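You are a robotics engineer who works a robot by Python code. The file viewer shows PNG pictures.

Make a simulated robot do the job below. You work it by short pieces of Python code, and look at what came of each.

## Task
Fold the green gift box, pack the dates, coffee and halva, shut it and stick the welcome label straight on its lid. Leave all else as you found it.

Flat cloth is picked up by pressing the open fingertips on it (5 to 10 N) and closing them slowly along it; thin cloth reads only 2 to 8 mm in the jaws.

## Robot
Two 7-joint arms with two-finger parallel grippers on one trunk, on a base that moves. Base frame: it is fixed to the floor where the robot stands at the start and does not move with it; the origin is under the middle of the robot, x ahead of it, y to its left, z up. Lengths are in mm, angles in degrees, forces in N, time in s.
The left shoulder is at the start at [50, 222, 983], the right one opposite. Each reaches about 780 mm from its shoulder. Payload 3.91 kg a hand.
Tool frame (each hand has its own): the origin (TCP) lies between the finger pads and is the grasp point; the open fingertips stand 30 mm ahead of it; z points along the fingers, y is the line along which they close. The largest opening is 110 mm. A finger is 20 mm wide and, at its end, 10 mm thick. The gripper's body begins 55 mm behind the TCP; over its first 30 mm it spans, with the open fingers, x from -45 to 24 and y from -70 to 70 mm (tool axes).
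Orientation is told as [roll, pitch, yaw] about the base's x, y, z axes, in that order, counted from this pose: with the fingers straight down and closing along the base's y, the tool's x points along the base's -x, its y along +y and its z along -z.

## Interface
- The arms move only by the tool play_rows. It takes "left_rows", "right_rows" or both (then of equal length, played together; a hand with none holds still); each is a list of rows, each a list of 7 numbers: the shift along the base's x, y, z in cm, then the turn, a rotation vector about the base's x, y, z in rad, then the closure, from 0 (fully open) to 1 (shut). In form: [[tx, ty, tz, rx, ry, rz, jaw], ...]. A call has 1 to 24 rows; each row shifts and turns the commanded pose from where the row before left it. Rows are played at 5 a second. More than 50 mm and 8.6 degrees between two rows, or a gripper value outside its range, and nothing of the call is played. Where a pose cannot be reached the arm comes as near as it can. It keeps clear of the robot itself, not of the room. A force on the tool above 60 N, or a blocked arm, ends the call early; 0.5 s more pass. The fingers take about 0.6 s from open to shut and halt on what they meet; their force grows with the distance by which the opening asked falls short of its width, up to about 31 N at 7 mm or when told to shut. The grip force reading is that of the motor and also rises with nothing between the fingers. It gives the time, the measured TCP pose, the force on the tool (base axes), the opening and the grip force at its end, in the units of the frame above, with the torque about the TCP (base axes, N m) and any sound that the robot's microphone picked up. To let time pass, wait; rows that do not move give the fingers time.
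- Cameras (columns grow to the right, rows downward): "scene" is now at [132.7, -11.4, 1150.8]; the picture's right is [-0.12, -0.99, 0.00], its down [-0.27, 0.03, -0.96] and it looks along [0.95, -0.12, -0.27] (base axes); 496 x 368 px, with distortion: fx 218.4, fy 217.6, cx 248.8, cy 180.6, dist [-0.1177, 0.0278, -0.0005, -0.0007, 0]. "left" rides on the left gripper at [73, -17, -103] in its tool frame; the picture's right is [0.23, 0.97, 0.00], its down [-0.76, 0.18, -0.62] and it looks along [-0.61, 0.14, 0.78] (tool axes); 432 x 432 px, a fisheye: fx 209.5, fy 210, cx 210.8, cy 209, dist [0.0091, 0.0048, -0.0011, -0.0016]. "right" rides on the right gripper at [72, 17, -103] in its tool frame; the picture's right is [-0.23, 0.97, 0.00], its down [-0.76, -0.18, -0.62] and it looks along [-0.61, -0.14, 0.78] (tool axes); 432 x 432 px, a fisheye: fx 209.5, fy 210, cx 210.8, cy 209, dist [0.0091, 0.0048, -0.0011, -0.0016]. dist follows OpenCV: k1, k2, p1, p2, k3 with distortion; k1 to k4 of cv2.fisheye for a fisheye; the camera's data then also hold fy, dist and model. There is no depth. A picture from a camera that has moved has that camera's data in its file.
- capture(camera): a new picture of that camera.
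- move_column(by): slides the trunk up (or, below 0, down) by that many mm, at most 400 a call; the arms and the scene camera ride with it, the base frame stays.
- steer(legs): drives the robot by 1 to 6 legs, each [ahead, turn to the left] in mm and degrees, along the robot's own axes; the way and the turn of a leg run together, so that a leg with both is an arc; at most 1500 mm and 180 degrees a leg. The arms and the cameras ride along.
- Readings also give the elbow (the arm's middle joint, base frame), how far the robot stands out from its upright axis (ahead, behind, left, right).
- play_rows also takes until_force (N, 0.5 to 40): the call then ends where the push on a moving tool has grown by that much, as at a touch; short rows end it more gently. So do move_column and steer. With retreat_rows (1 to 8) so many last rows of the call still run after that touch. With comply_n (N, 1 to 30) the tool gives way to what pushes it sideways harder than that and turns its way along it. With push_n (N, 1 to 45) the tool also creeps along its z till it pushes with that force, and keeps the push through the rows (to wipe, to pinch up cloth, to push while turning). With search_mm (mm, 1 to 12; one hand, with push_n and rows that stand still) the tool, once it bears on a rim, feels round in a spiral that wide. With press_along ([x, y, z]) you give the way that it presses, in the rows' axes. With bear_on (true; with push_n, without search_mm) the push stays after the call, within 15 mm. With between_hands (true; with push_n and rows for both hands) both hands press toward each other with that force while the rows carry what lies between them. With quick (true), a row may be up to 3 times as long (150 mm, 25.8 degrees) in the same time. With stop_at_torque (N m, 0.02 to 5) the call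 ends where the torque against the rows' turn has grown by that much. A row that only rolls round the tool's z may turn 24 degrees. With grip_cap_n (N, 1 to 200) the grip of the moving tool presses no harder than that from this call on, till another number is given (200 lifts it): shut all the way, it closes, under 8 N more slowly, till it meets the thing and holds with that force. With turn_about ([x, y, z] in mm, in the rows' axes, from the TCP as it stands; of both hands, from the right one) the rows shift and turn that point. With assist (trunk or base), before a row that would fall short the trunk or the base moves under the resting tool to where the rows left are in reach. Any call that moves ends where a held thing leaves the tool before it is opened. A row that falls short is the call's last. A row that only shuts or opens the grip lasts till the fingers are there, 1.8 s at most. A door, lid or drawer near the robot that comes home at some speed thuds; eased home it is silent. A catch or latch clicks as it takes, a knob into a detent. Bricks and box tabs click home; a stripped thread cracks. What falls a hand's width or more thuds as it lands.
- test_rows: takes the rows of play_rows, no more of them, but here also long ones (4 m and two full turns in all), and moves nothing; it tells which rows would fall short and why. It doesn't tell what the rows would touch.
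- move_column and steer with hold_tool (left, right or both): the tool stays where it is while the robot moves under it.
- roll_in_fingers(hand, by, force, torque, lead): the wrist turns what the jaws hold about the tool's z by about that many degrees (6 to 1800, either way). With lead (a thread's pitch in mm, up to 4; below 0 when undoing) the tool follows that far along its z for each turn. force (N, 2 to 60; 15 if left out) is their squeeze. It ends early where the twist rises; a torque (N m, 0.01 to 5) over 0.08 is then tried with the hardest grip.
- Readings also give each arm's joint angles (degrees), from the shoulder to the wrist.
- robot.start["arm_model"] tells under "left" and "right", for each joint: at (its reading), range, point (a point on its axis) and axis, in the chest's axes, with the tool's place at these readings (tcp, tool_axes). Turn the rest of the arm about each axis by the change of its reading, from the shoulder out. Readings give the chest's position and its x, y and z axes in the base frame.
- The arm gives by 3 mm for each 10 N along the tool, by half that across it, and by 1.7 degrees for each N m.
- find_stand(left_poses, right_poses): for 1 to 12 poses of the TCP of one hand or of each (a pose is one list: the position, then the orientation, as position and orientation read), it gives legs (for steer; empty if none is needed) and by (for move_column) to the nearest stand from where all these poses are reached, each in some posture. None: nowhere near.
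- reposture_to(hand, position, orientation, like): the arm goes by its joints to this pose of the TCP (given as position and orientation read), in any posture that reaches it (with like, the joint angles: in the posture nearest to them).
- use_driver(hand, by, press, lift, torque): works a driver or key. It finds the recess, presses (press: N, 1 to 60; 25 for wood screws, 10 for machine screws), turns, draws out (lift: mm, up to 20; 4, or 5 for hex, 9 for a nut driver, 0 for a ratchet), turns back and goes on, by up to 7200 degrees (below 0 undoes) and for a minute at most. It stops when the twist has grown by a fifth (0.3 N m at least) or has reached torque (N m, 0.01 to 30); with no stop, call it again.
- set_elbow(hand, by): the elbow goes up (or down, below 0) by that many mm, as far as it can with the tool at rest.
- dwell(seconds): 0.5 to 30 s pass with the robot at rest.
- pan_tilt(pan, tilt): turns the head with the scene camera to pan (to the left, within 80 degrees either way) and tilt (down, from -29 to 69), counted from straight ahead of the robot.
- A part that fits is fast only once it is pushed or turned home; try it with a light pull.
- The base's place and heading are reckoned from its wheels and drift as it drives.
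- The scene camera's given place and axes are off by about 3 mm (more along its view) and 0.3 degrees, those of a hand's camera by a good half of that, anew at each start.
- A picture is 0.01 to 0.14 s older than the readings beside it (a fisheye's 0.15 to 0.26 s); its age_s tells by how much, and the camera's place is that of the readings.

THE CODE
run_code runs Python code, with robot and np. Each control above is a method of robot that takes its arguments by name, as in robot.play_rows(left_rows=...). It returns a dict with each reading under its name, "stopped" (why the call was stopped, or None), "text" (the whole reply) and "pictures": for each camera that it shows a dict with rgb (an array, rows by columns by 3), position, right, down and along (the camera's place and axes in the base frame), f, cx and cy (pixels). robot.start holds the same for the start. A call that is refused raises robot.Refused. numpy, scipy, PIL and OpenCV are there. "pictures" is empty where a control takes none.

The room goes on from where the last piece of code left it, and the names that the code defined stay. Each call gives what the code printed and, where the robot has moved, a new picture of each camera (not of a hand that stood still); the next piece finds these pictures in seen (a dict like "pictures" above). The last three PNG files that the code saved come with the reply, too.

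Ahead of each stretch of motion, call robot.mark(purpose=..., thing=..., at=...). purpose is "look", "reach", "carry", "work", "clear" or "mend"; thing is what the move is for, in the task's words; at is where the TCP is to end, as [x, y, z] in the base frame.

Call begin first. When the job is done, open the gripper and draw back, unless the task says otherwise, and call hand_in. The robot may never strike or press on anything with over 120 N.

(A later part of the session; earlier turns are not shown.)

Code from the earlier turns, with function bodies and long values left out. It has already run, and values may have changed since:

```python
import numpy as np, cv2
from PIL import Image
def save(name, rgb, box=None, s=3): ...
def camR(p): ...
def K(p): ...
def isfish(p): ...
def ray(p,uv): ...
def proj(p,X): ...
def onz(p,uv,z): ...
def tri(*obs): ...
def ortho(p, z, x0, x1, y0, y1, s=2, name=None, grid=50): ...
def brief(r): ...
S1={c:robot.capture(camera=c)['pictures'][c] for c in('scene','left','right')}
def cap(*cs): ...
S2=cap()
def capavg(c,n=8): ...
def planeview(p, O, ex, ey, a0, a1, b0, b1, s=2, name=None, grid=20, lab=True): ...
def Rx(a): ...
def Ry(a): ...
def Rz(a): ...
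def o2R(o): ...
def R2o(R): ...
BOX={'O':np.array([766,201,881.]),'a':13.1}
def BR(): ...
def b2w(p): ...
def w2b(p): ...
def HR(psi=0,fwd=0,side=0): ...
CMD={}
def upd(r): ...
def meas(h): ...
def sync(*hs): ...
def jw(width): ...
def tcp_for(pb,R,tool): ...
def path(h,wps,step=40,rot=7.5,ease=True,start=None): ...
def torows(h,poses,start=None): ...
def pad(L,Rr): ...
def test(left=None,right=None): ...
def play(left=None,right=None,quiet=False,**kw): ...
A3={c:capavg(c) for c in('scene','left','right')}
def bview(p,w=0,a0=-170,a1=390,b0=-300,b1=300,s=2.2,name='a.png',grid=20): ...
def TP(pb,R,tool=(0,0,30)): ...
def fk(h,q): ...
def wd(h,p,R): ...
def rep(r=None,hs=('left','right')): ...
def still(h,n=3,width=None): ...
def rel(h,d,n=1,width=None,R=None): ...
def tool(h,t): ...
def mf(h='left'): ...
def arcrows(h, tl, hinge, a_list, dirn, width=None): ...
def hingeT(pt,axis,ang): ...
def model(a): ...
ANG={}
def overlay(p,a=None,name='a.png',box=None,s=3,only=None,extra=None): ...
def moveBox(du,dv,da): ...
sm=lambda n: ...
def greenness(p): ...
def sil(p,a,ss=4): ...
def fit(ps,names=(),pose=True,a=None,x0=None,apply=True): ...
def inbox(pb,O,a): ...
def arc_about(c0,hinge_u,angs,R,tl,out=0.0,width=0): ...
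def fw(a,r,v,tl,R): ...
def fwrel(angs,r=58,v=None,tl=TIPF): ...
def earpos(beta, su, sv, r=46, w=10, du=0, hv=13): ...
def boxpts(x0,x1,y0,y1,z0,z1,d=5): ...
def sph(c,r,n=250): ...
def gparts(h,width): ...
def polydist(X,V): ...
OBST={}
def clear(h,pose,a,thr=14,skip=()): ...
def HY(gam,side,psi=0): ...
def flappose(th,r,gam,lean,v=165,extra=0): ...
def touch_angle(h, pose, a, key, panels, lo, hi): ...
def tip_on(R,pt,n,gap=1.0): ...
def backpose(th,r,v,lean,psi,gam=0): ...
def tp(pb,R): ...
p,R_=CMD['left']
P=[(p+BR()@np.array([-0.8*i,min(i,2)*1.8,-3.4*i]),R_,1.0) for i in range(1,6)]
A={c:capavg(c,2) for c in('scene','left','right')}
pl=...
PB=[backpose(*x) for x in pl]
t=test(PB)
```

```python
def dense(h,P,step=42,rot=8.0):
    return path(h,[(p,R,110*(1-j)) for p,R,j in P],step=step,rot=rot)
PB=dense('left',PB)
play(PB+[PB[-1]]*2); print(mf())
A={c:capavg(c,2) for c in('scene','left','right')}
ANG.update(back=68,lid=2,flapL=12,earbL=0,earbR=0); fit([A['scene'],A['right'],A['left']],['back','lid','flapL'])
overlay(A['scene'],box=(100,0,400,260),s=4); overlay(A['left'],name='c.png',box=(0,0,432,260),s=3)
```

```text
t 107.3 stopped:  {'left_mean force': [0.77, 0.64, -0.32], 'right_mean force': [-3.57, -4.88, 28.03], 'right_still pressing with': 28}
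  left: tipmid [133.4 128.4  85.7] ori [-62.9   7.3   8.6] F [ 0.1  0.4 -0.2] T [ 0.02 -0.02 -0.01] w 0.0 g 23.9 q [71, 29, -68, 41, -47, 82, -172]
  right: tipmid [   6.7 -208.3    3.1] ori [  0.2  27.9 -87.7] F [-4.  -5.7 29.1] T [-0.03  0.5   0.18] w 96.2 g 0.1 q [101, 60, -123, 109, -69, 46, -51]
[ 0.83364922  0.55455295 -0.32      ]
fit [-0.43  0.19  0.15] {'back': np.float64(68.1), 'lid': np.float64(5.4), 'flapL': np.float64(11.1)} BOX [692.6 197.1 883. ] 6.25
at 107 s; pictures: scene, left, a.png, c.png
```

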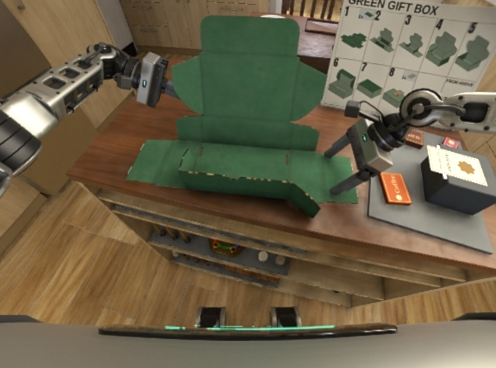

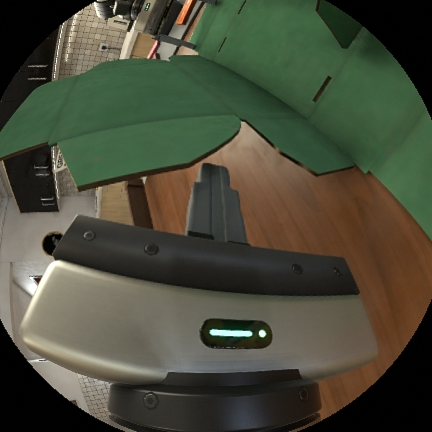

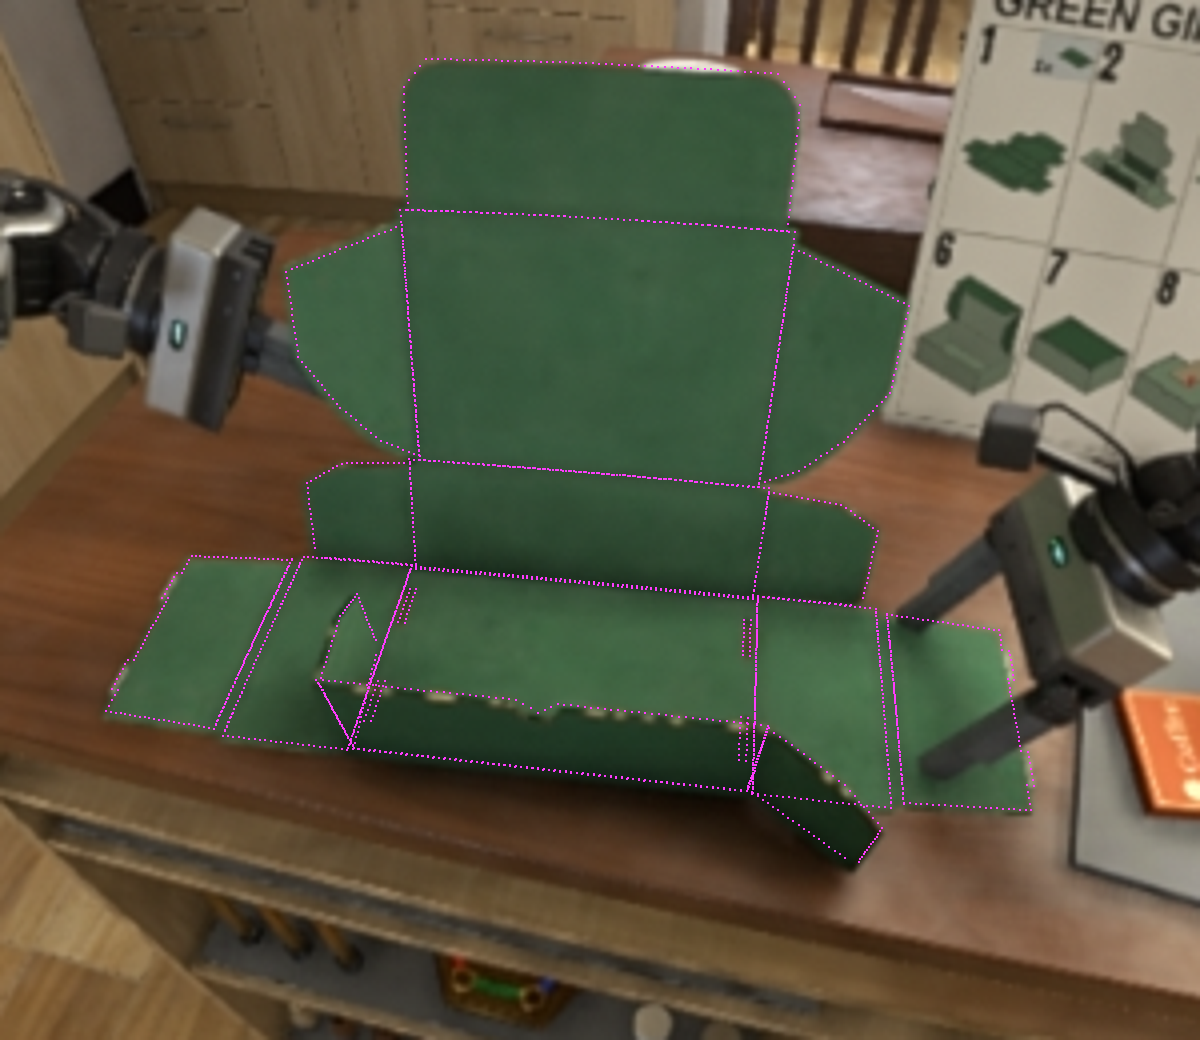

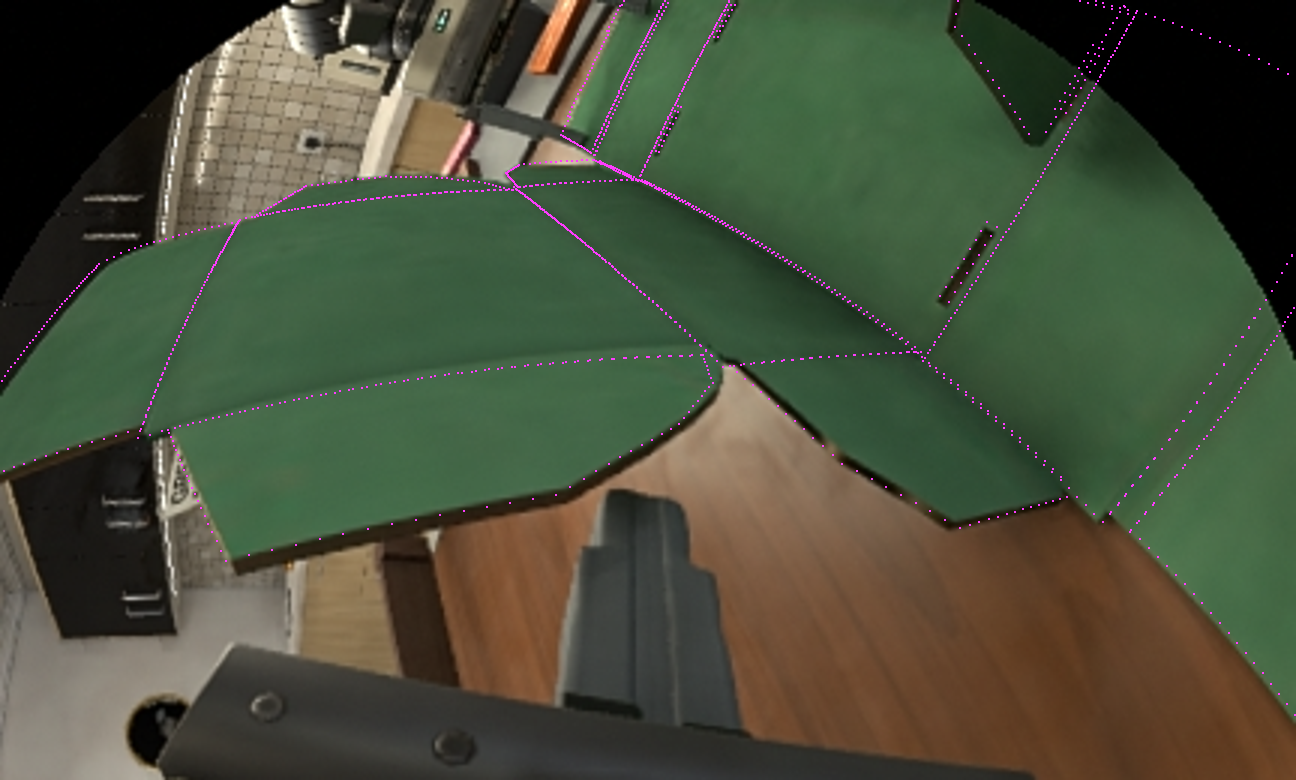

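```python
def panelpt(a,key,u,v):
    T=model(a)[1][key]; return (T@np.array([u,v,-1,1.]))[:3],T[:3,2]   # mid-plane point, inner normal
def HG(fwd,side,psi): return HR(psi,fwd=fwd,side=side)
def earb(side,beta,wall,r,h,R):
    s=1 if side=='L' else -1
    pt,n=panelpt({**ANG,'back':wall,'earb'+side:beta},'earb'+side,71.5+h,s*(108.5+r)); return tip_on(R,pt,n)
sync('left')
pl=[(-6,68,46,22,5,-56,10),(8,76,48,20,5,-54,10),(25,78,50,19,6,-48,10),(42,76,50,19,7,-40,10),(59,73,50,19,8,-32,10),(76,70,48,19,9,-24,10),(93,68,47,19,10,-17,10),(110,66,47,19,12,-10,10),(126,64,47,18,13,-5,10),(140,62,48,18,14,-2,10),(151,60,48,18,15,0,10)]
PE=[earb('L',b,w_,r_,h_,HG(f,s_,ps)) for b,w_,r_,h_,f,s_,ps in pl]
P0=[tp([118,158,55],HG(5,-58,10))]
for x,q in zip([(0,68)]+pl,P0+PE): print(x,np.round(w2b(q[0]+30*q[1][:,2])),round(wd('left',q[0],q[1])),clear('left',q,{**ANG,'back':x[1],'earbL':x[0]},thr=15))
PP=dense('left',P0+PE); test(PP)
```

```text
(0, 68) [118. 158.  55.] 554 f+/earbL 14, f-/earbL 14
(-6, 68, 46, 22, 5, -56, 10) [ 94. 153.  13.] 538 f+/table 7, f+/earbL 0, f+/sideL 12, f-/earbL 0, body/inL 15
(8, 76, 48, 20, 5, -54, 10) [ 81. 158.  17.] 524 f+/earbL 0, f+/sideL 10, f-/earbL 0
(25, 78, 50, 19, 6, -48, 10) [ 66. 159.  19.] 497 f+/earbL 5, f+/sideL 12, f-/earbL 2
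(42, 76, 50, 19, 7, -40, 10) [ 54. 155.  23.] 468 f+/earbL 7, f-/earbL 2, body/flapL 14
(59, 73, 50, 19, 8, -32, 10) [ 43. 147.  27.] 441 f+/earbL 9, f-/earbL 2
(76, 70, 48, 19, 9, -24, 10) [ 37. 134.  32.] 420 f+/earbL 11, f-/earbL 2
(93, 68, 47, 19, 10, -17, 10) [ 35. 118.  34.] 407 f+/earbL 11, f-/earbL 2
(110, 66, 47, 19, 12, -10, 10) [ 35. 103.  36.] 399 f+/earbL 11, f-/earbL 2
(126, 64, 47, 18, 13, -5, 10) [39. 91. 35.] 401 f+/earbL 10, f-/earbL 2
(140, 62, 48, 18, 14, -2, 10) [44. 80. 34.] 406 f+/earbL 9, f-/earbL 2
(151, 60, 48, 18, 15, 0, 10) [51. 72. 32.] 412 f+/earbL 8, f-/earbL 2
every row is in reach
at 107 s; pictures: scene
```

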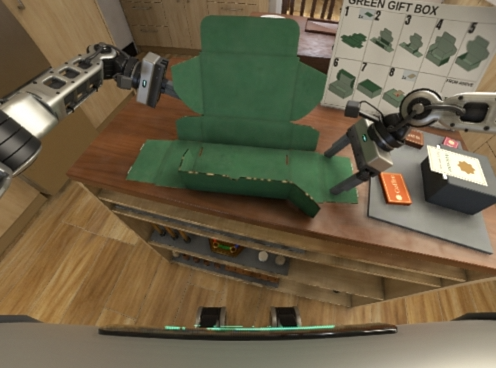

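```python
robot.mark(purpose="work",thing="green gift box",at=list(PE[-1][0]))
play(PP)
PE2=[earb('L',b,w_,48,h_,HG(15,0,10)) for b,w_,h_ in((156,61,15),(161,62,13),(166,62,12),(170,62,12))]
r=play(PE2+[PE2[-1]]*2,until_force=3); print(mf())
A={c:capavg(c,2) for c in('scene','left','right')}
ANG.update(back=62,earbL=165); fit([A['scene'],A['right']],['back'])
overlay(A['scene'],box=(100,0,400,260),s=4); overlay(A['left'],name='c.png',box=(0,0,432,260),s=3)
```

```text
t 111.2 stopped:  {'right_still pressing with': 28}
  left: tipmid [50.  72.7 32.5] ori [ -2.6 -14.8  10.2] F [-0.3  0.6  1.6] T [ 0.01 -0.03  0.  ] w 0.0 g 24.0 q [80, 30, -87, 99, -112, 83, -108]
  right: tipmid [   5.9 -208.7    4. ] ori [  0.2  27.9 -87.9] F [-4.5 -4.9 29.1] T [-0.05  0.48  0.17] w 96.2 g 0.1 q [101, 60, -123, 109, -69, 46, -51]
t 112.7 stopped:  {'left_mean force': [-0.53, 0.25, 0.42], 'right_mean force': [-3.45, -5.07, 28.25], 'right_still pressing with': 28}
  left: tipmid [60.  65.4 19.1] ori [ -2.6 -14.9  10.2] F [-0.4 -0.5  1.2] T [-0.04  0.01 -0.03] w 0.0 g 24.3 q [79, 27, -88, 95, -113, 81, -108]
  right: tipmid [   5.9 -208.8    4. ] ori [  0.2  27.9 -87.9] F [-4.3 -4.3 28.4] T [0.04 0.5  0.17] w 96.2 g 0.0 q [101, 60, -123, 109, -69, 46, -51]
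[-0.4996326   0.30621441  0.42      ]
fit [-0.09 -1.85  0.34] {'back': np.float64(64.5)} BOX [692.7 195.3 883. ] 6.59
at 113 s; pictures: scene, left, a.png, c.png
```

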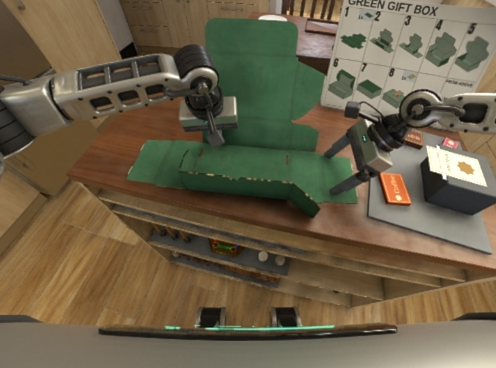

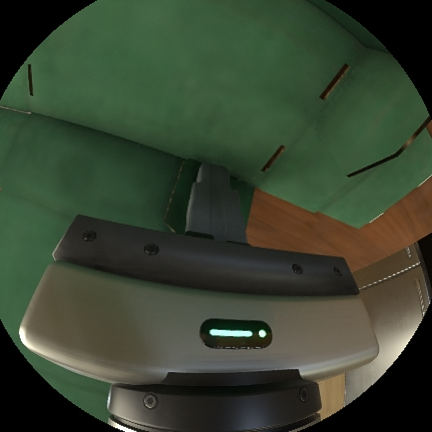

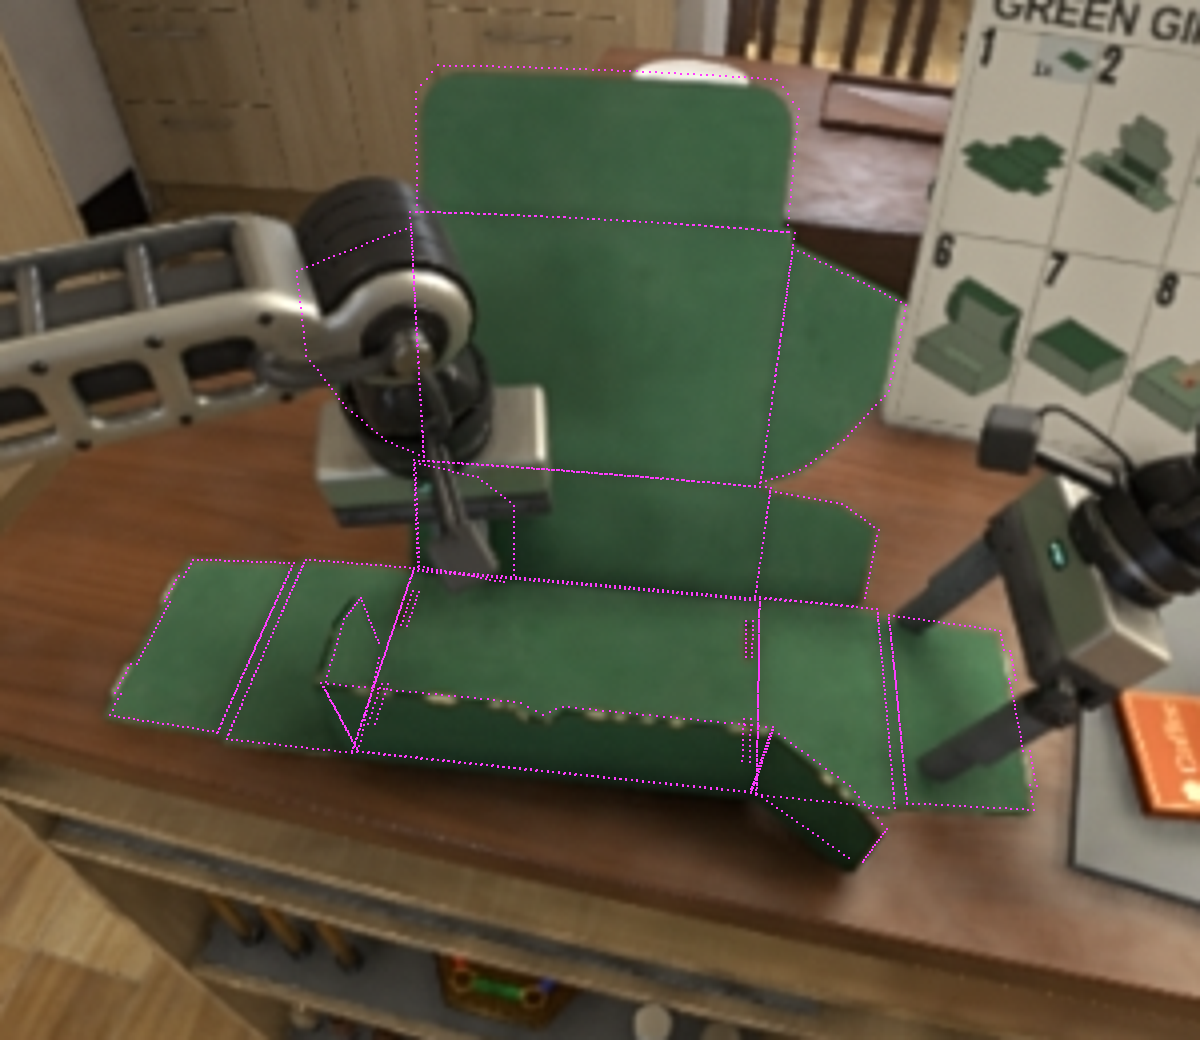

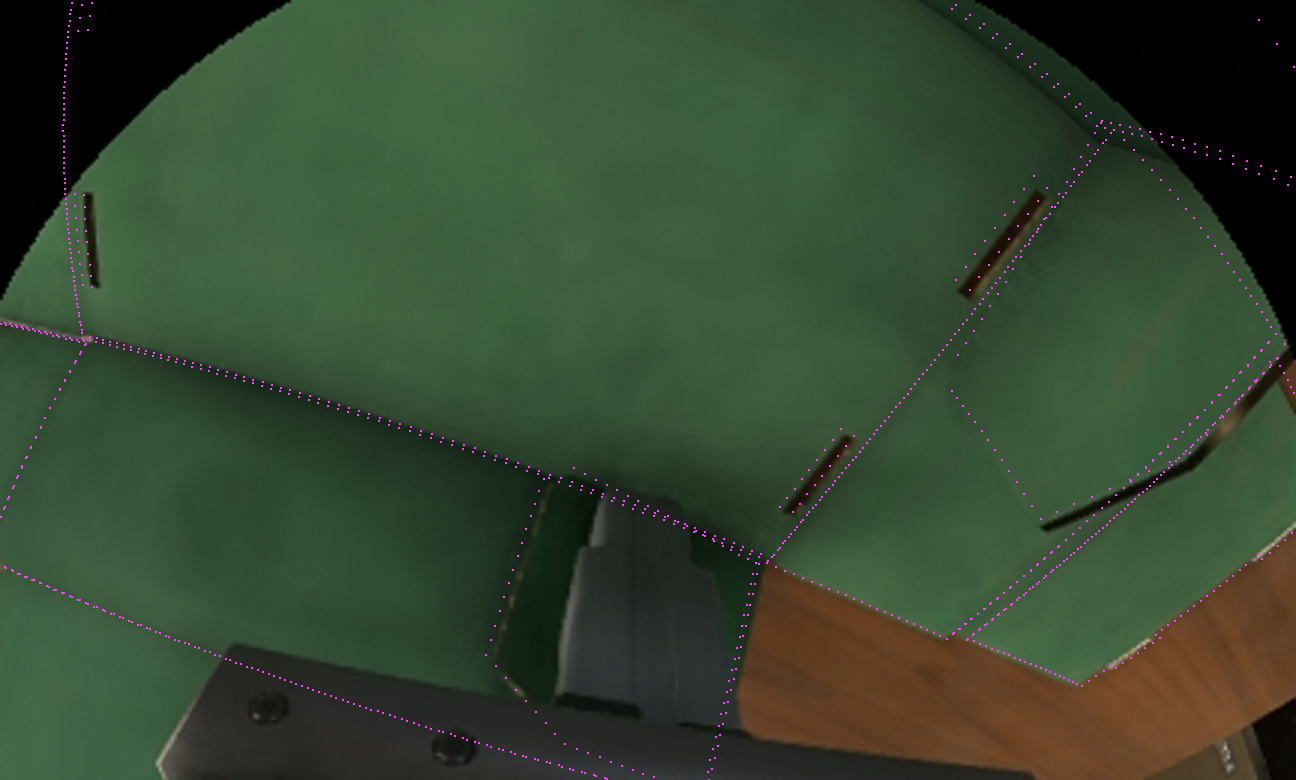

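```python
BOX['O']=np.array([692.6,196.6,883.]); BOX['a']=6.3
Rv=HR(0)
P=[earb('L',b,w_,r_,h_,HG(f,0,ps)) for b,w_,r_,h_,f,ps in((150,63,48,16,14,9),(132,64,52,18,12,8),(116,66,60,19,10,6))]
P+=[tp([8,74,36],HG(7,0,4)),tp([2,58,32],HG(4,0,2))]
P=dense('left',P)
P+=path('left',[(TP([0,52,22],Rv),Rv,40,2),(TP([0,52,10],Rv),Rv,76,2)],start=P[-1][:2]) 
print([np.round(w2b(q[0]+30*q[1][:,2])).tolist() for q in P],[round(110*(1-q[2])) for q in P])
ANG.update(back=68,earbL=84)
print(clear('left',P[-1],ANG,skip=('base',)))
t=test(P)
if 'short' not in t['text']:
    robot.mark(purpose="reach",thing="green gift box",at=list(TP([0,52,0],Rv)))
    play(P); sync('left')
    play(path('left',[(TP([0,52,-4],Rv),Rv,76,5)]),until_force=4,quiet=True)
    play(left=still('left',4),push_n=26,bear_on=True)
    A={c:capavg(c,2) for c in('scene','left','right')}
    fit([A['scene'],A['right']],['back'])
    overlay(A['scene'],box=(100,0,400,260),s=4); overlay(A['left'],name='c.png',box=(0,0,432,260),s=3)
```

```text
[[48.0, 73.0, 29.0], [37.0, 84.0, 36.0], [25.0, 94.0, 41.0], [8.0, 74.0, 36.0], [2.0, 58.0, 32.0], [1.0, 55.0, 27.0], [-0.0, 52.0, 22.0], [-0.0, 52.0, 16.0], [-0.0, 52.0, 10.0]] [0, 0, 0, 0, 0, 20, 40, 58, 76]
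f+/earfL 7, f+/earbL 12
every row is in reach
t 115.0 stopped:  {'right_still pressing with': 28}
  left: tipmid [ 0.6 52.8  9. ] ori [ 0.  -0.1 -0. ] F [-0.5 -0.1  0. ] T [ 0.01  0.01 -0.01] w 76.3 g 0.0 q [79, 26, -88, 96, -100, 88, -117]
  right: tipmid [   5.7 -208.2    4. ] ori [  0.2  28.  -87.9] F [-4.3 -2.5 28.8] T [0.04 0.47 0.13] w 96.2 g 0.1 q [101, 60, -123, 109, -69, 46, -51]
t 117.8 stopped:  {'left_mean force': [-4.48, 0.63, 17.82], 'left_still pressing with': 26, 'right_mean force': [-1.32, -2.82, 26.53], 'right_still pressing with': 28}
  left: tipmid [-1.1 51.3  0.1] ori [-0.1 -0.3 -0. ] F [-5.9  2.8 27.7] T [0.08 0.23 0.  ] w 76.2 g 0.0 q [78, 25, -88, 95, -101, 87, -118]
  right: tipmid [   5.7 -208.2    4. ] ori [  0.2  28.  -87.9] F [-0.7 -2.  26.5] T [0.03 0.57 0.23] w 96.2 g 0.1 q [101, 60, -123, 108, -69, 46, -51]
fit [-0.76 -0.59  0.2 ] {'back': np.float64(64.3)} BOX [691.9 195.9 883. ] 6.5
at 118 s; pictures: scene, left, a.png, c.png
```

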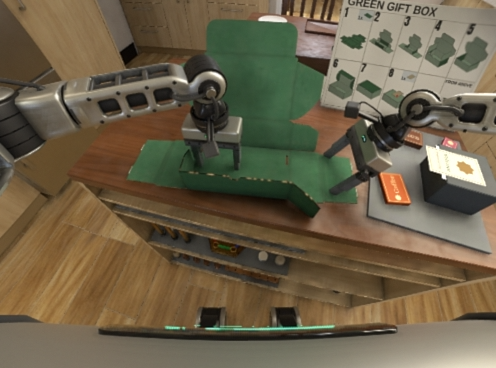

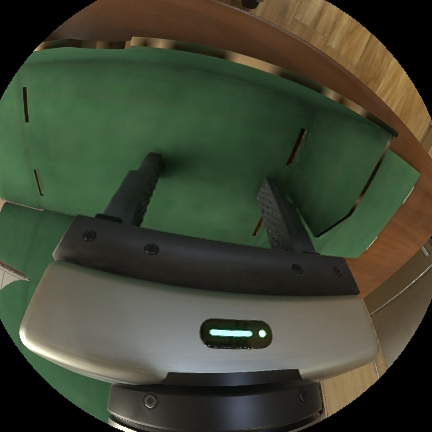

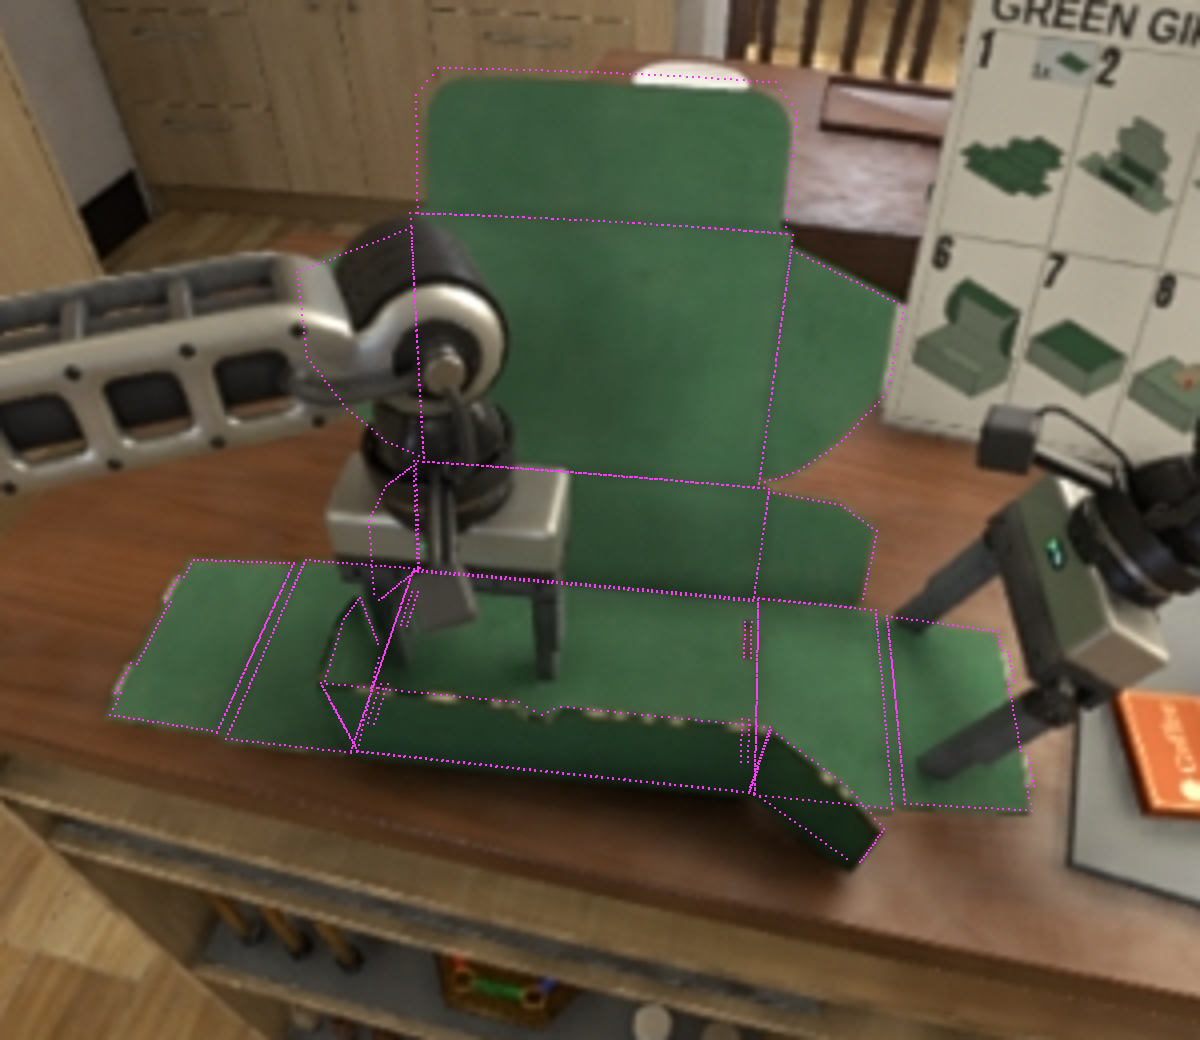

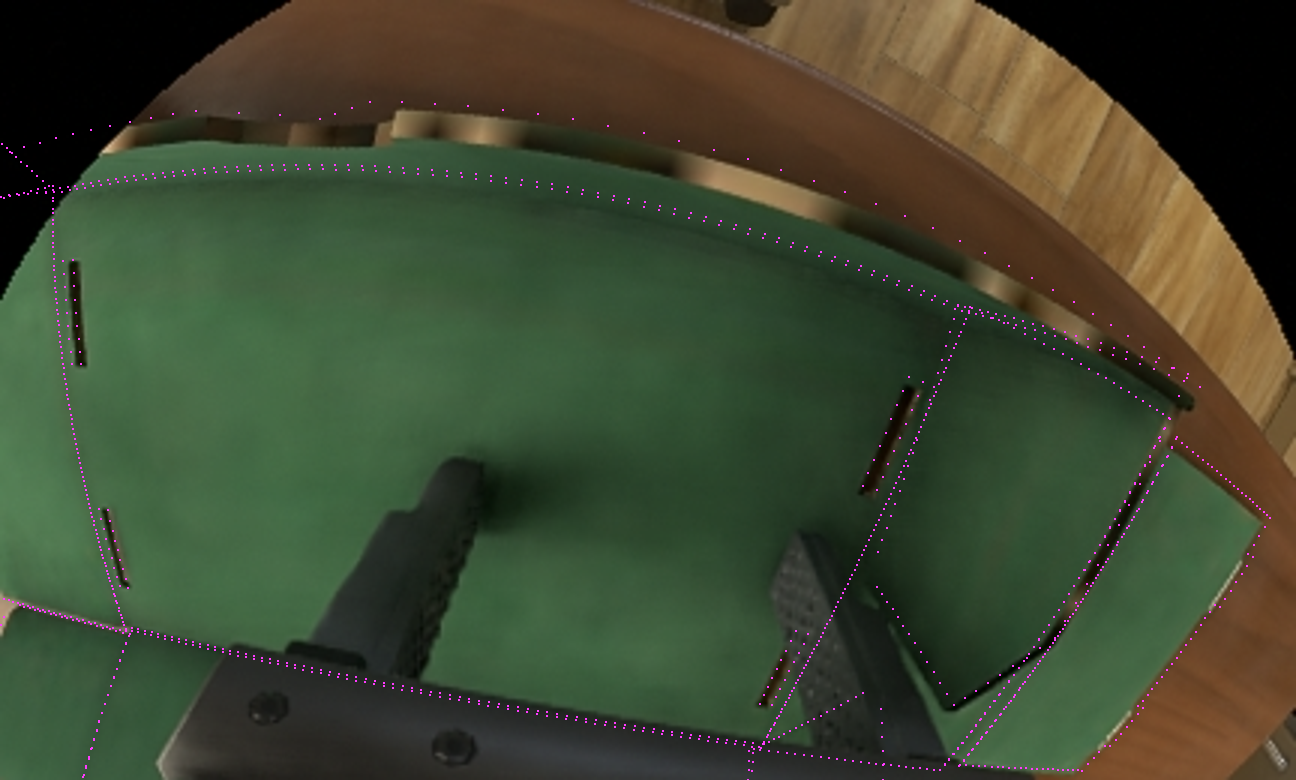

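```python
ANG.update(back=64)
sync('right'); CMD['right']=(CMD['right'][0]+np.array([0,0,-11.]),CMD['right'][1])
R1=HR(-88,side=27);R2=HR(-45,side=14);R3=HR(-10,side=4,fwd=3);R4=HR(-4,fwd=3)
P=path('right',[(TP([4,-213,26],R1),R1,80,2),(TP([-75,-222,32],R2),R2,0,6),(TP([-140,-180,26],R3),R3,0,5),(TP([-130,-132,22],R4),R4,0,2)])
for q in P: print(round(wd('right',q[0],q[1])),clear('right',q,ANG))
t=test(right=P)
if 'short' not in t['text']:
    robot.mark(purpose="reach",thing="green gift box",at=list(P[-1][0]))
    play(right=P); sync('right')
    A={c:capavg(c,2) for c in('scene','left','right')}
    overlay(A['right'],name='c.png',box=(0,0,432,260),s=3)
```

```text
371 f+/table 8, f+/inR 5, f-/table 7, f-/inR 4
365 
353 
341 
327 
313 
298 
282 
270 
258 
246 
235 
226 
245 
266 
every row is in reach
t 122.0 stopped:  {'left_still pressing with': 26}
  left: tipmid [-0.  52.   0.1] ori [ 0.1  0.  -0.2] F [-7.5  3.4 27. ] T [0.05 0.28 0.02] w 76.2 g 0.1 q [78, 25, -88, 95, -101, 88, -118]
  right: tipmid [-130.6 -132.    19.8] ori [ 0.4 -3.8 -4. ] F [-1.   0.3 -0.3] T [ 0.02 -0.03  0.01] w 0.0 g 22.4 q [107, 30, -119, 135, -98, 66, -66]
at 122 s; pictures: scene, right, c.png
```

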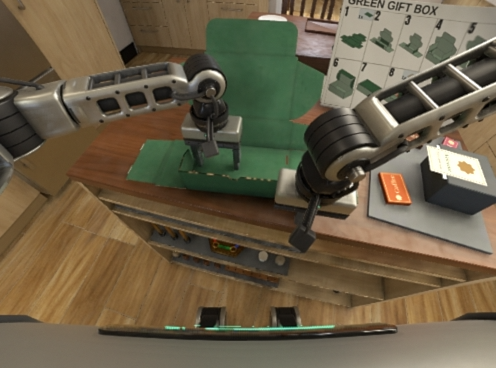

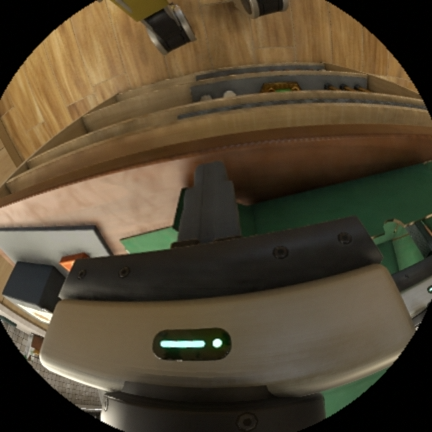

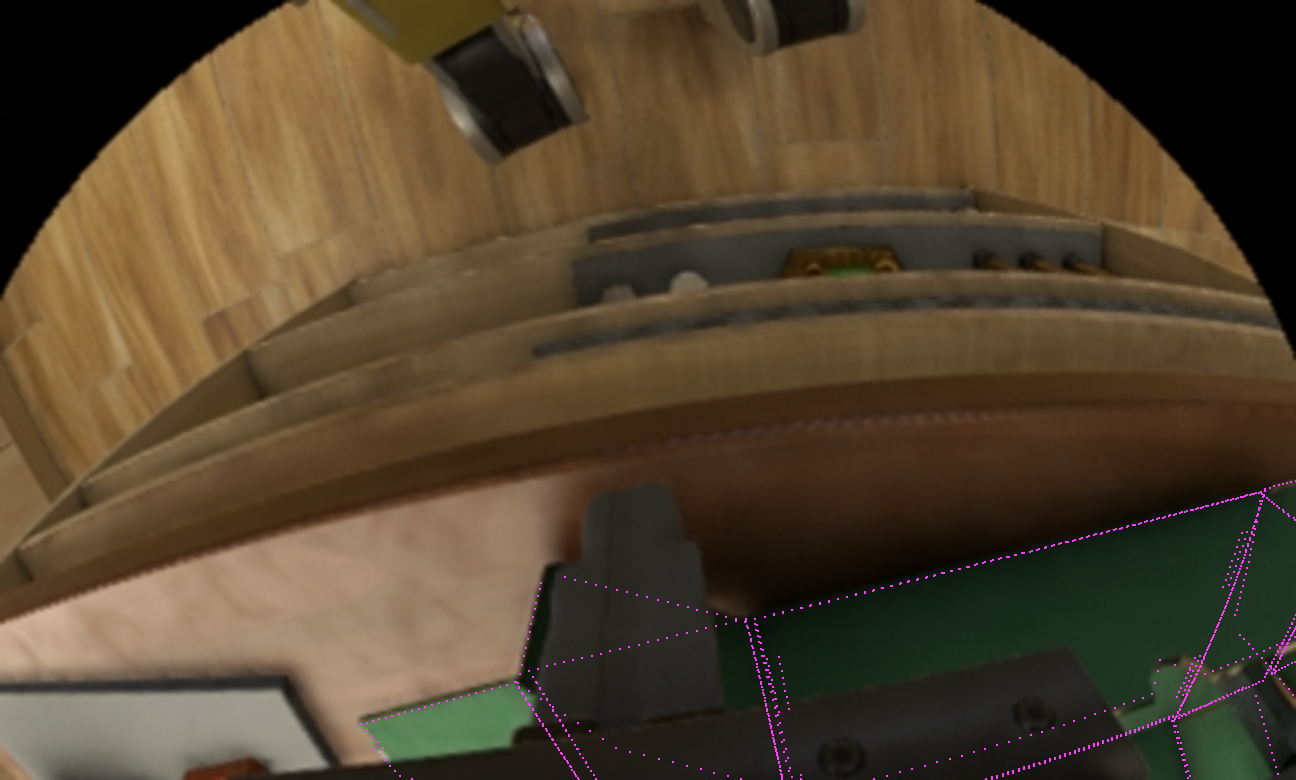

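```python
def fr(b,side=0,**k):
    R=HR(-4,side=side); return (TP(earpos(b,-1,-1,du=1,w=11,**k),R),R,1.0)
P=[fr(-36)]+[fr(b,s_) for b,s_ in((-20,0),(-4,0),(12,0),(28,0),(44,0),(60,0),(78,2),(96,5),(112,8),(128,11),(142,13),(152,14))]
P2=[fr(b,14) for b in(157,162,167,171)]
t=test(right=P+P2)
if 'short' not in t['text']:
    robot.mark(purpose="work",thing="green gift box",at=list(P2[-1][0]))
    play(right=P)
    play(right=P2,until_force=3)
    A={c:capavg(c,2) for c in('scene','left','right')}
    ANG.update(earfR=168); overlay(A['right'],name='c.png',box=(0,0,432,260),s=3)
```

```text
every row is in reach
t 125.1 stopped:  {'left_still pressing with': 26}
  left: tipmid [ 0.1 51.9  0.1] ori [ 0.1  0.  -0.2] F [-8.   3.1 26.7] T [ 0.05  0.26 -0.03] w 76.2 g 0.1 q [78, 25, -88, 95, -101, 88, -118]
  right: tipmid [-33.8 -74.9  10.7] ori [13.7  0.9 -3.9] F [ 1.2 -0.7 -0.2] T [ 0.02 -0.01 -0.03] w 0.0 g 22.1 q [99, 32, -114, 112, -88, 55, -91]
t 126.3 stopped:  {'left_still pressing with': 26}
  left: tipmid [ 0.2 51.8  0.1] ori [ 0.1  0.  -0.2] F [-8.1  4.1 25.7] T [0.03 0.22 0.01] w 76.2 g 0.2 q [78, 25, -88, 95, -101, 88, -118]
  right: tipmid [-49.9 -65.9  11.9] ori [13.8  1.  -3.8] F [ 0.8 -0.5  0.9] T [-0.02 -0.03 -0.02] w 0.0 g 22.1 q [99, 30, -114, 114, -90, 55, -87]
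at 126 s; pictures: scene, right, c.png
```

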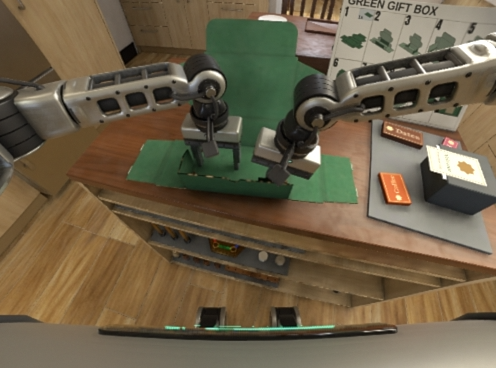

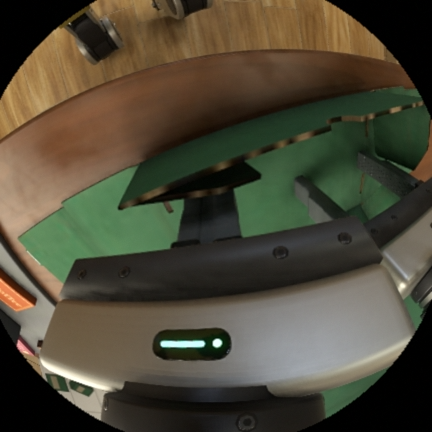

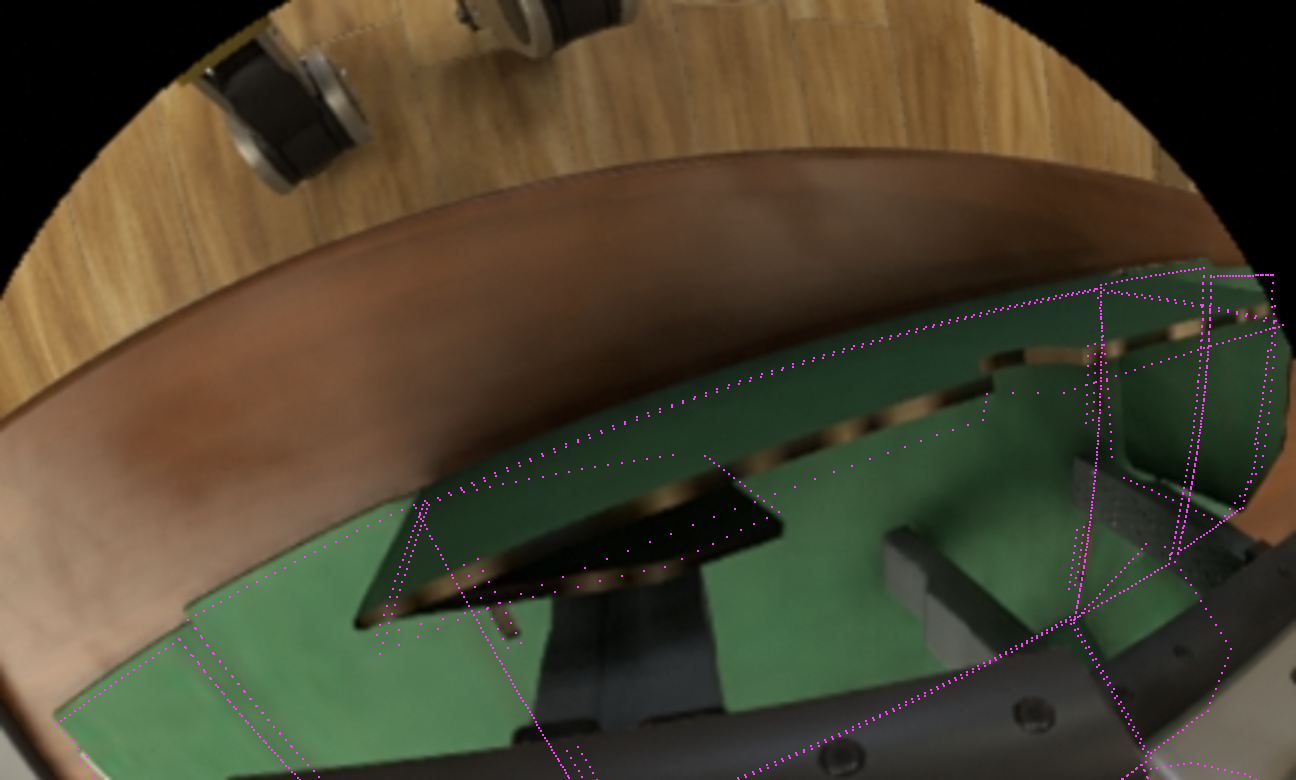

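```python
ims=[ortho(p,965,660,860,-400,-150,s=2.6,grid=20) for p in(S1['scene'],A3['scene'],A3['right'],S2['right'])]
Image.fromarray(np.vstack([np.hstack(ims[:2]),np.hstack(ims[2:])])).save('a.png')
```

```text
Traceback (most recent call last):
  File "code62", line 2, in <module>
    ims=[ortho(p,965,660,860,-400,-150,s=2.6,grid=20) for p in(S1['scene'],A3['scene'],A3['right'],S2['right'])]
         ~~~~~^^^^^^^^^^^^^^^^^^^^^^^^^^^^^^^^^^^^^^^
  File "code2", line 38, in ortho
    r=int((x1-x)*s); im[r,::6]=(255,255,0); cv2.putText(im,str(int(x)),(2,r-2),0,0.45,(255,255,0),1)
                     ~~^^^^^^^
IndexError: index 520 is out of bounds for axis 0 with size 520
at 126 s; pictures: none, as the robot has not moved
```

```python
ims=[ortho(p,965,665,865,-395,-145,s=2.6,grid=20) for p in(S1['scene'],A3['scene'],A3['right'],S1['right'])]
Image.fromarray(np.vstack([np.hstack(ims[:2]),np.hstack(ims[2:])])).save('a.png')
```

```text
at 126 s; pictures: a.png
```

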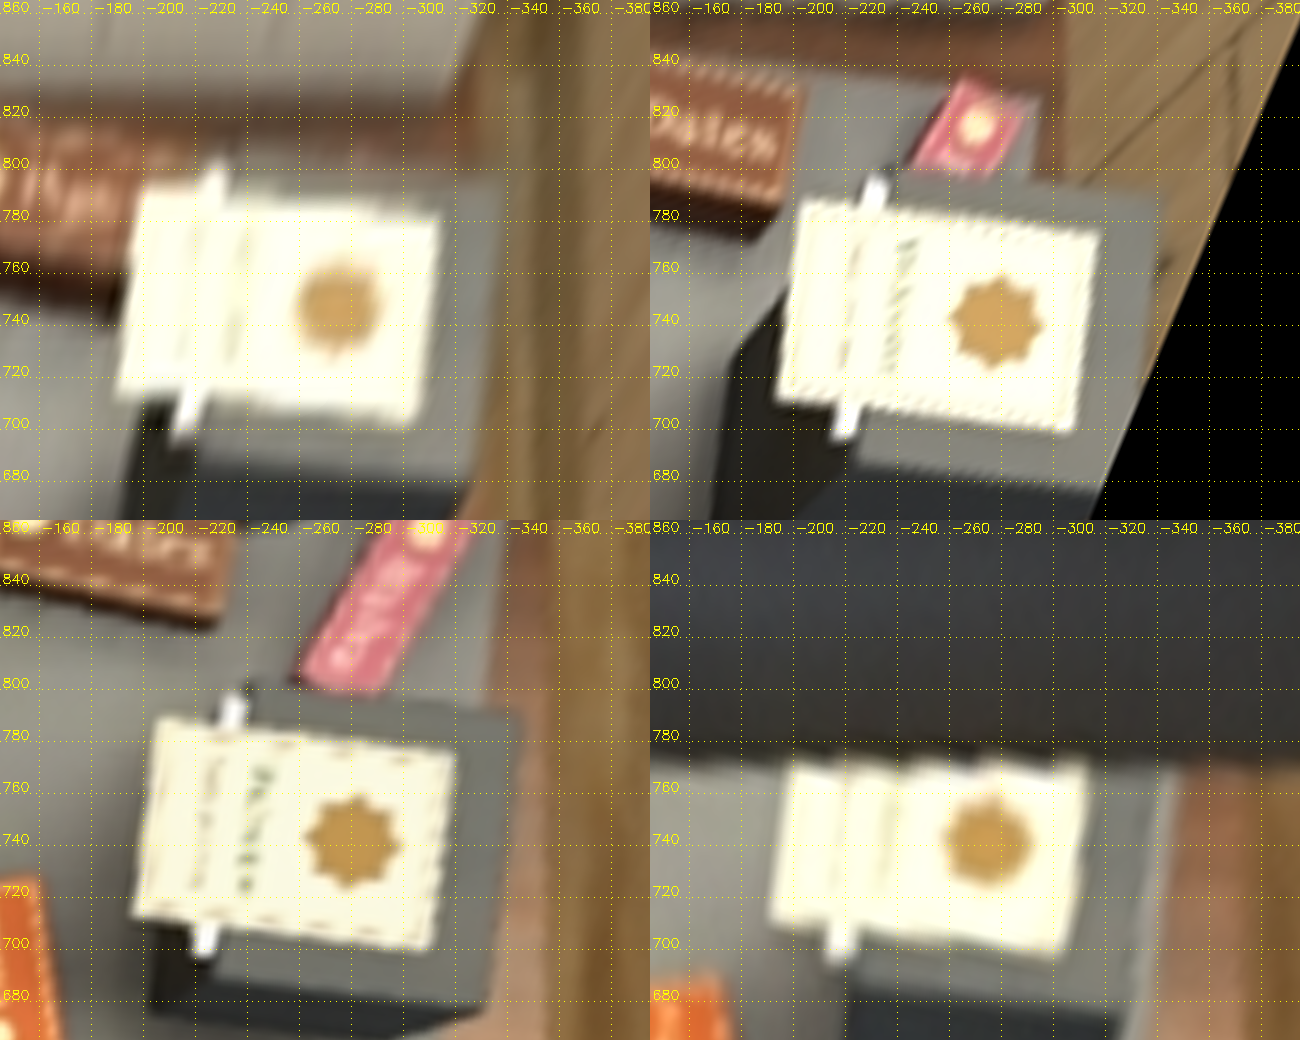

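```python
OBST.update(label=np.array([[712,-195,965],[788,-204,965],[776,-319,965],[700,-309,965.]]),
 holdtop=np.array([[686,-222,964],[800,-236,964],[790,-343,964],[678,-330,964.]]),
 holdside=np.array([[686,-222,964],[800,-236,964],[800,-236,885],[686,-222,885.]]),
 card=np.array([[988,25,881],[988,-398,881],[1135,-398,1146],[1135,25,1146.]]),
 coffee=np.array([[668,-138,900],[752,-125,900],[760,-180,900],[676,-193,900.]]),
 dates=np.array([[888,-158,912],[940,-168,912],[922,-272,912],[870,-262,912.]]))
ANG.update(earfR=84,front=82,back=64)
P=[fr(b,s_,r=r_) for b,s_,r_ in((150,14,46),(130,14,46),(108,15,46),(86,17,48),(66,21,54))]
P+=[tp([-5,-178,22],HG(1,27,-6)),tp([35,-194,26],HG(2,34,-7)),tp([75,-200,28],HG(3,41,-8)),tp([110,-196,28],HG(4,48,-9)),tp([116,-166,24],HG(4,53,-10))]
pl=[(-6,64,46,25,4,54,-10),(8,72,48,21,5,53,-10),(25,74,50,19,6,48,-10),(42,72,50,19,7,41,-10),(59,69,50,19,8,34,-10),(76,66,48,19,9,28,-10),(93,64,47,19,10,23,-10),(110,62,47,19,11,19,-10),(126,61,47,18,12,17,-10),(140,60,48,18,13,16,-10),(151,60,48,17,14,15,-10)]
PE=[earb('R',b,w_,r_,h_,HG(f,s_,ps)) for b,w_,r_,h_,f,s_,ps in pl]
PE2=[earb('R',b,w_,48,h_,HG(14,15,-10)) for b,w_,h_ in((157,60,15),(163,60,13),(168,60,12),(173,60,12))]
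for x,q in zip([(0,64)]*len(P)+pl,P+PE): print(x,np.round(w2b(q[0]+30*q[1][:,2])),round(wd('right',q[0],q[1])),clear('right',q,{**ANG,'back':x[1],'earbR':x[0]},thr=18,skip=('earfR',) if len(x)==2 else ()))
PP=dense('right',P+PE); print(len(PP)); test(right=PP+PE2)
```

```text
(0, 64) [-36. -77.  11.] 358 f+/base 11, f-/table 11, f-/base 8
(0, 64) [-26. -92.  11.] 360 f+/base 11, f-/table 11, f-/base 8, f-/sideR 12
(0, 64) [ -24. -110.   11.] 354 f+/base 11, f+/sideR 11, f-/table 11, f-/base 10, f-/sideR 8
(0, 64) [ -26. -126.   11.] 346 f+/base 15, f+/sideR 11, f-/table 10, f-/sideR 8
(0, 64) [ -30. -146.   11.] 335 f+/sideR 11, f-/table 9, f-/sideR 7
(0, 64) [  -5. -178.   22.] 350 f-/sideR 17, f-/brR 17, f-/inR 18
(0, 64) [  35. -194.   26.] 388 
(0, 64) [  75. -200.   28.] 430 f+/earbR 17
(0, 64) [ 110. -196.   28.] 466 f+/earbR 16
(0, 64) [ 116. -166.   24.] 475 f+/earbR 12, f-/earbR 15
(-6, 64, 46, 25, 4, 54, -10) [  97. -153.   14.] 459 f+/earbR 0, f-/table 8, f-/earbR 0, f-/sideR 15
(8, 72, 48, 21, 5, 53, -10) [  83. -158.   17.] 441 f+/earbR 0, f-/table 11, f-/earbR 0, f-/sideR 10
(25, 74, 50, 19, 6, 48, -10) [  68. -160.   20.] 417 f+/earbR 2, f-/earbR 5, f-/sideR 12
(42, 72, 50, 19, 7, 41, -10) [  56. -155.   24.] 394 f+/earbR 2, f-/earbR 7, f-/sideR 17
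(59, 69, 50, 19, 8, 34, -10) [  45. -147.   29.] 375 f+/earbR 2, f-/earbR 9
(76, 66, 48, 19, 9, 28, -10) [  40. -133.   34.] 365 f+/earbR 2, f-/earbR 10
(93, 64, 47, 19, 10, 23, -10) [  37. -118.   37.] 363 f+/earbR 2, f-/earbR 11
(110, 62, 47, 19, 11, 19, -10) [  38. -102.   38.] 368 f+/earbR 2, f-/earbR 11
(126, 61, 47, 18, 12, 17, -10) [ 41. -90.  36.] 374 f+/earbR 2, f-/earbR 9
(140, 60, 48, 18, 13, 16, -10) [ 46. -79.  34.] 381 f+/earbR 2, f-/earbR 8
(151, 60, 48, 17, 14, 15, -10) [ 52. -72.  30.] 387 f+/earbR 2, f-/earbR 7
23
every row is in reach
at 126 s; pictures: scene
```

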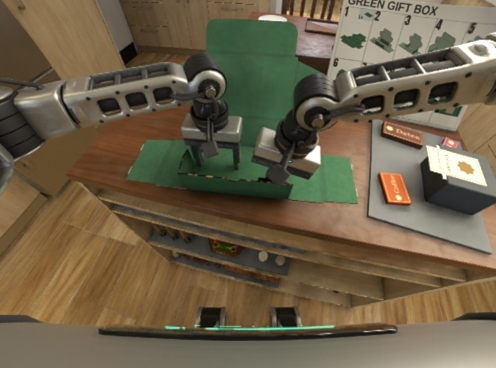

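```python
robot.mark(purpose="work",thing="green gift box",at=list(PE2[-1][0]))
play(right=PP)
play(right=PE2,until_force=3)
A={c:capavg(c,2) for c in('scene','left','right')}
ANG.update(earbR=168,back=61); overlay(A['right'],name='c.png',box=(0,0,432,260),s=3)
```

```text
t 131.3 stopped:  {'left_still pressing with': 26}
  left: tipmid [ 0.3 51.7  0.1] ori [ 0.1 -0.1 -0.2] F [-8.1  3.8 25.7] T [ 0.1   0.23 -0.01] w 76.2 g 0.1 q [78, 25, -88, 95, -102, 88, -118]
  right: tipmid [ 55.  -71.3  31.7] ori [ 17.5 -10.6 -13.2] F [-0.4  0.4  1.2] T [ 0.02 -0.02  0.  ] w 0.0 g 22.2 q [108, 27, -123, 105, -94, 46, -83]
t 132.7 stopped:  {'left_still pressing with': 26}
  left: tipmid [ 1.5 52.5 -0.2] ori [ 0.1 -0.1 -0.2] F [-6.9  3.6 25.8] T [ 0.08  0.23 -0.04] w 76.2 g 0.1 q [78, 25, -88, 95, -102, 88, -118]
  right: tipmid [ 66.2 -63.3  18.1] ori [ 17.6 -10.6 -13.2] F [-0.5 -0.6  1.2] T [ 0.01 -0.   -0.01] w 0.0 g 21.5 q [105, 25, -123, 100, -94, 45, -84]
at 133 s; pictures: scene, right, c.png
```

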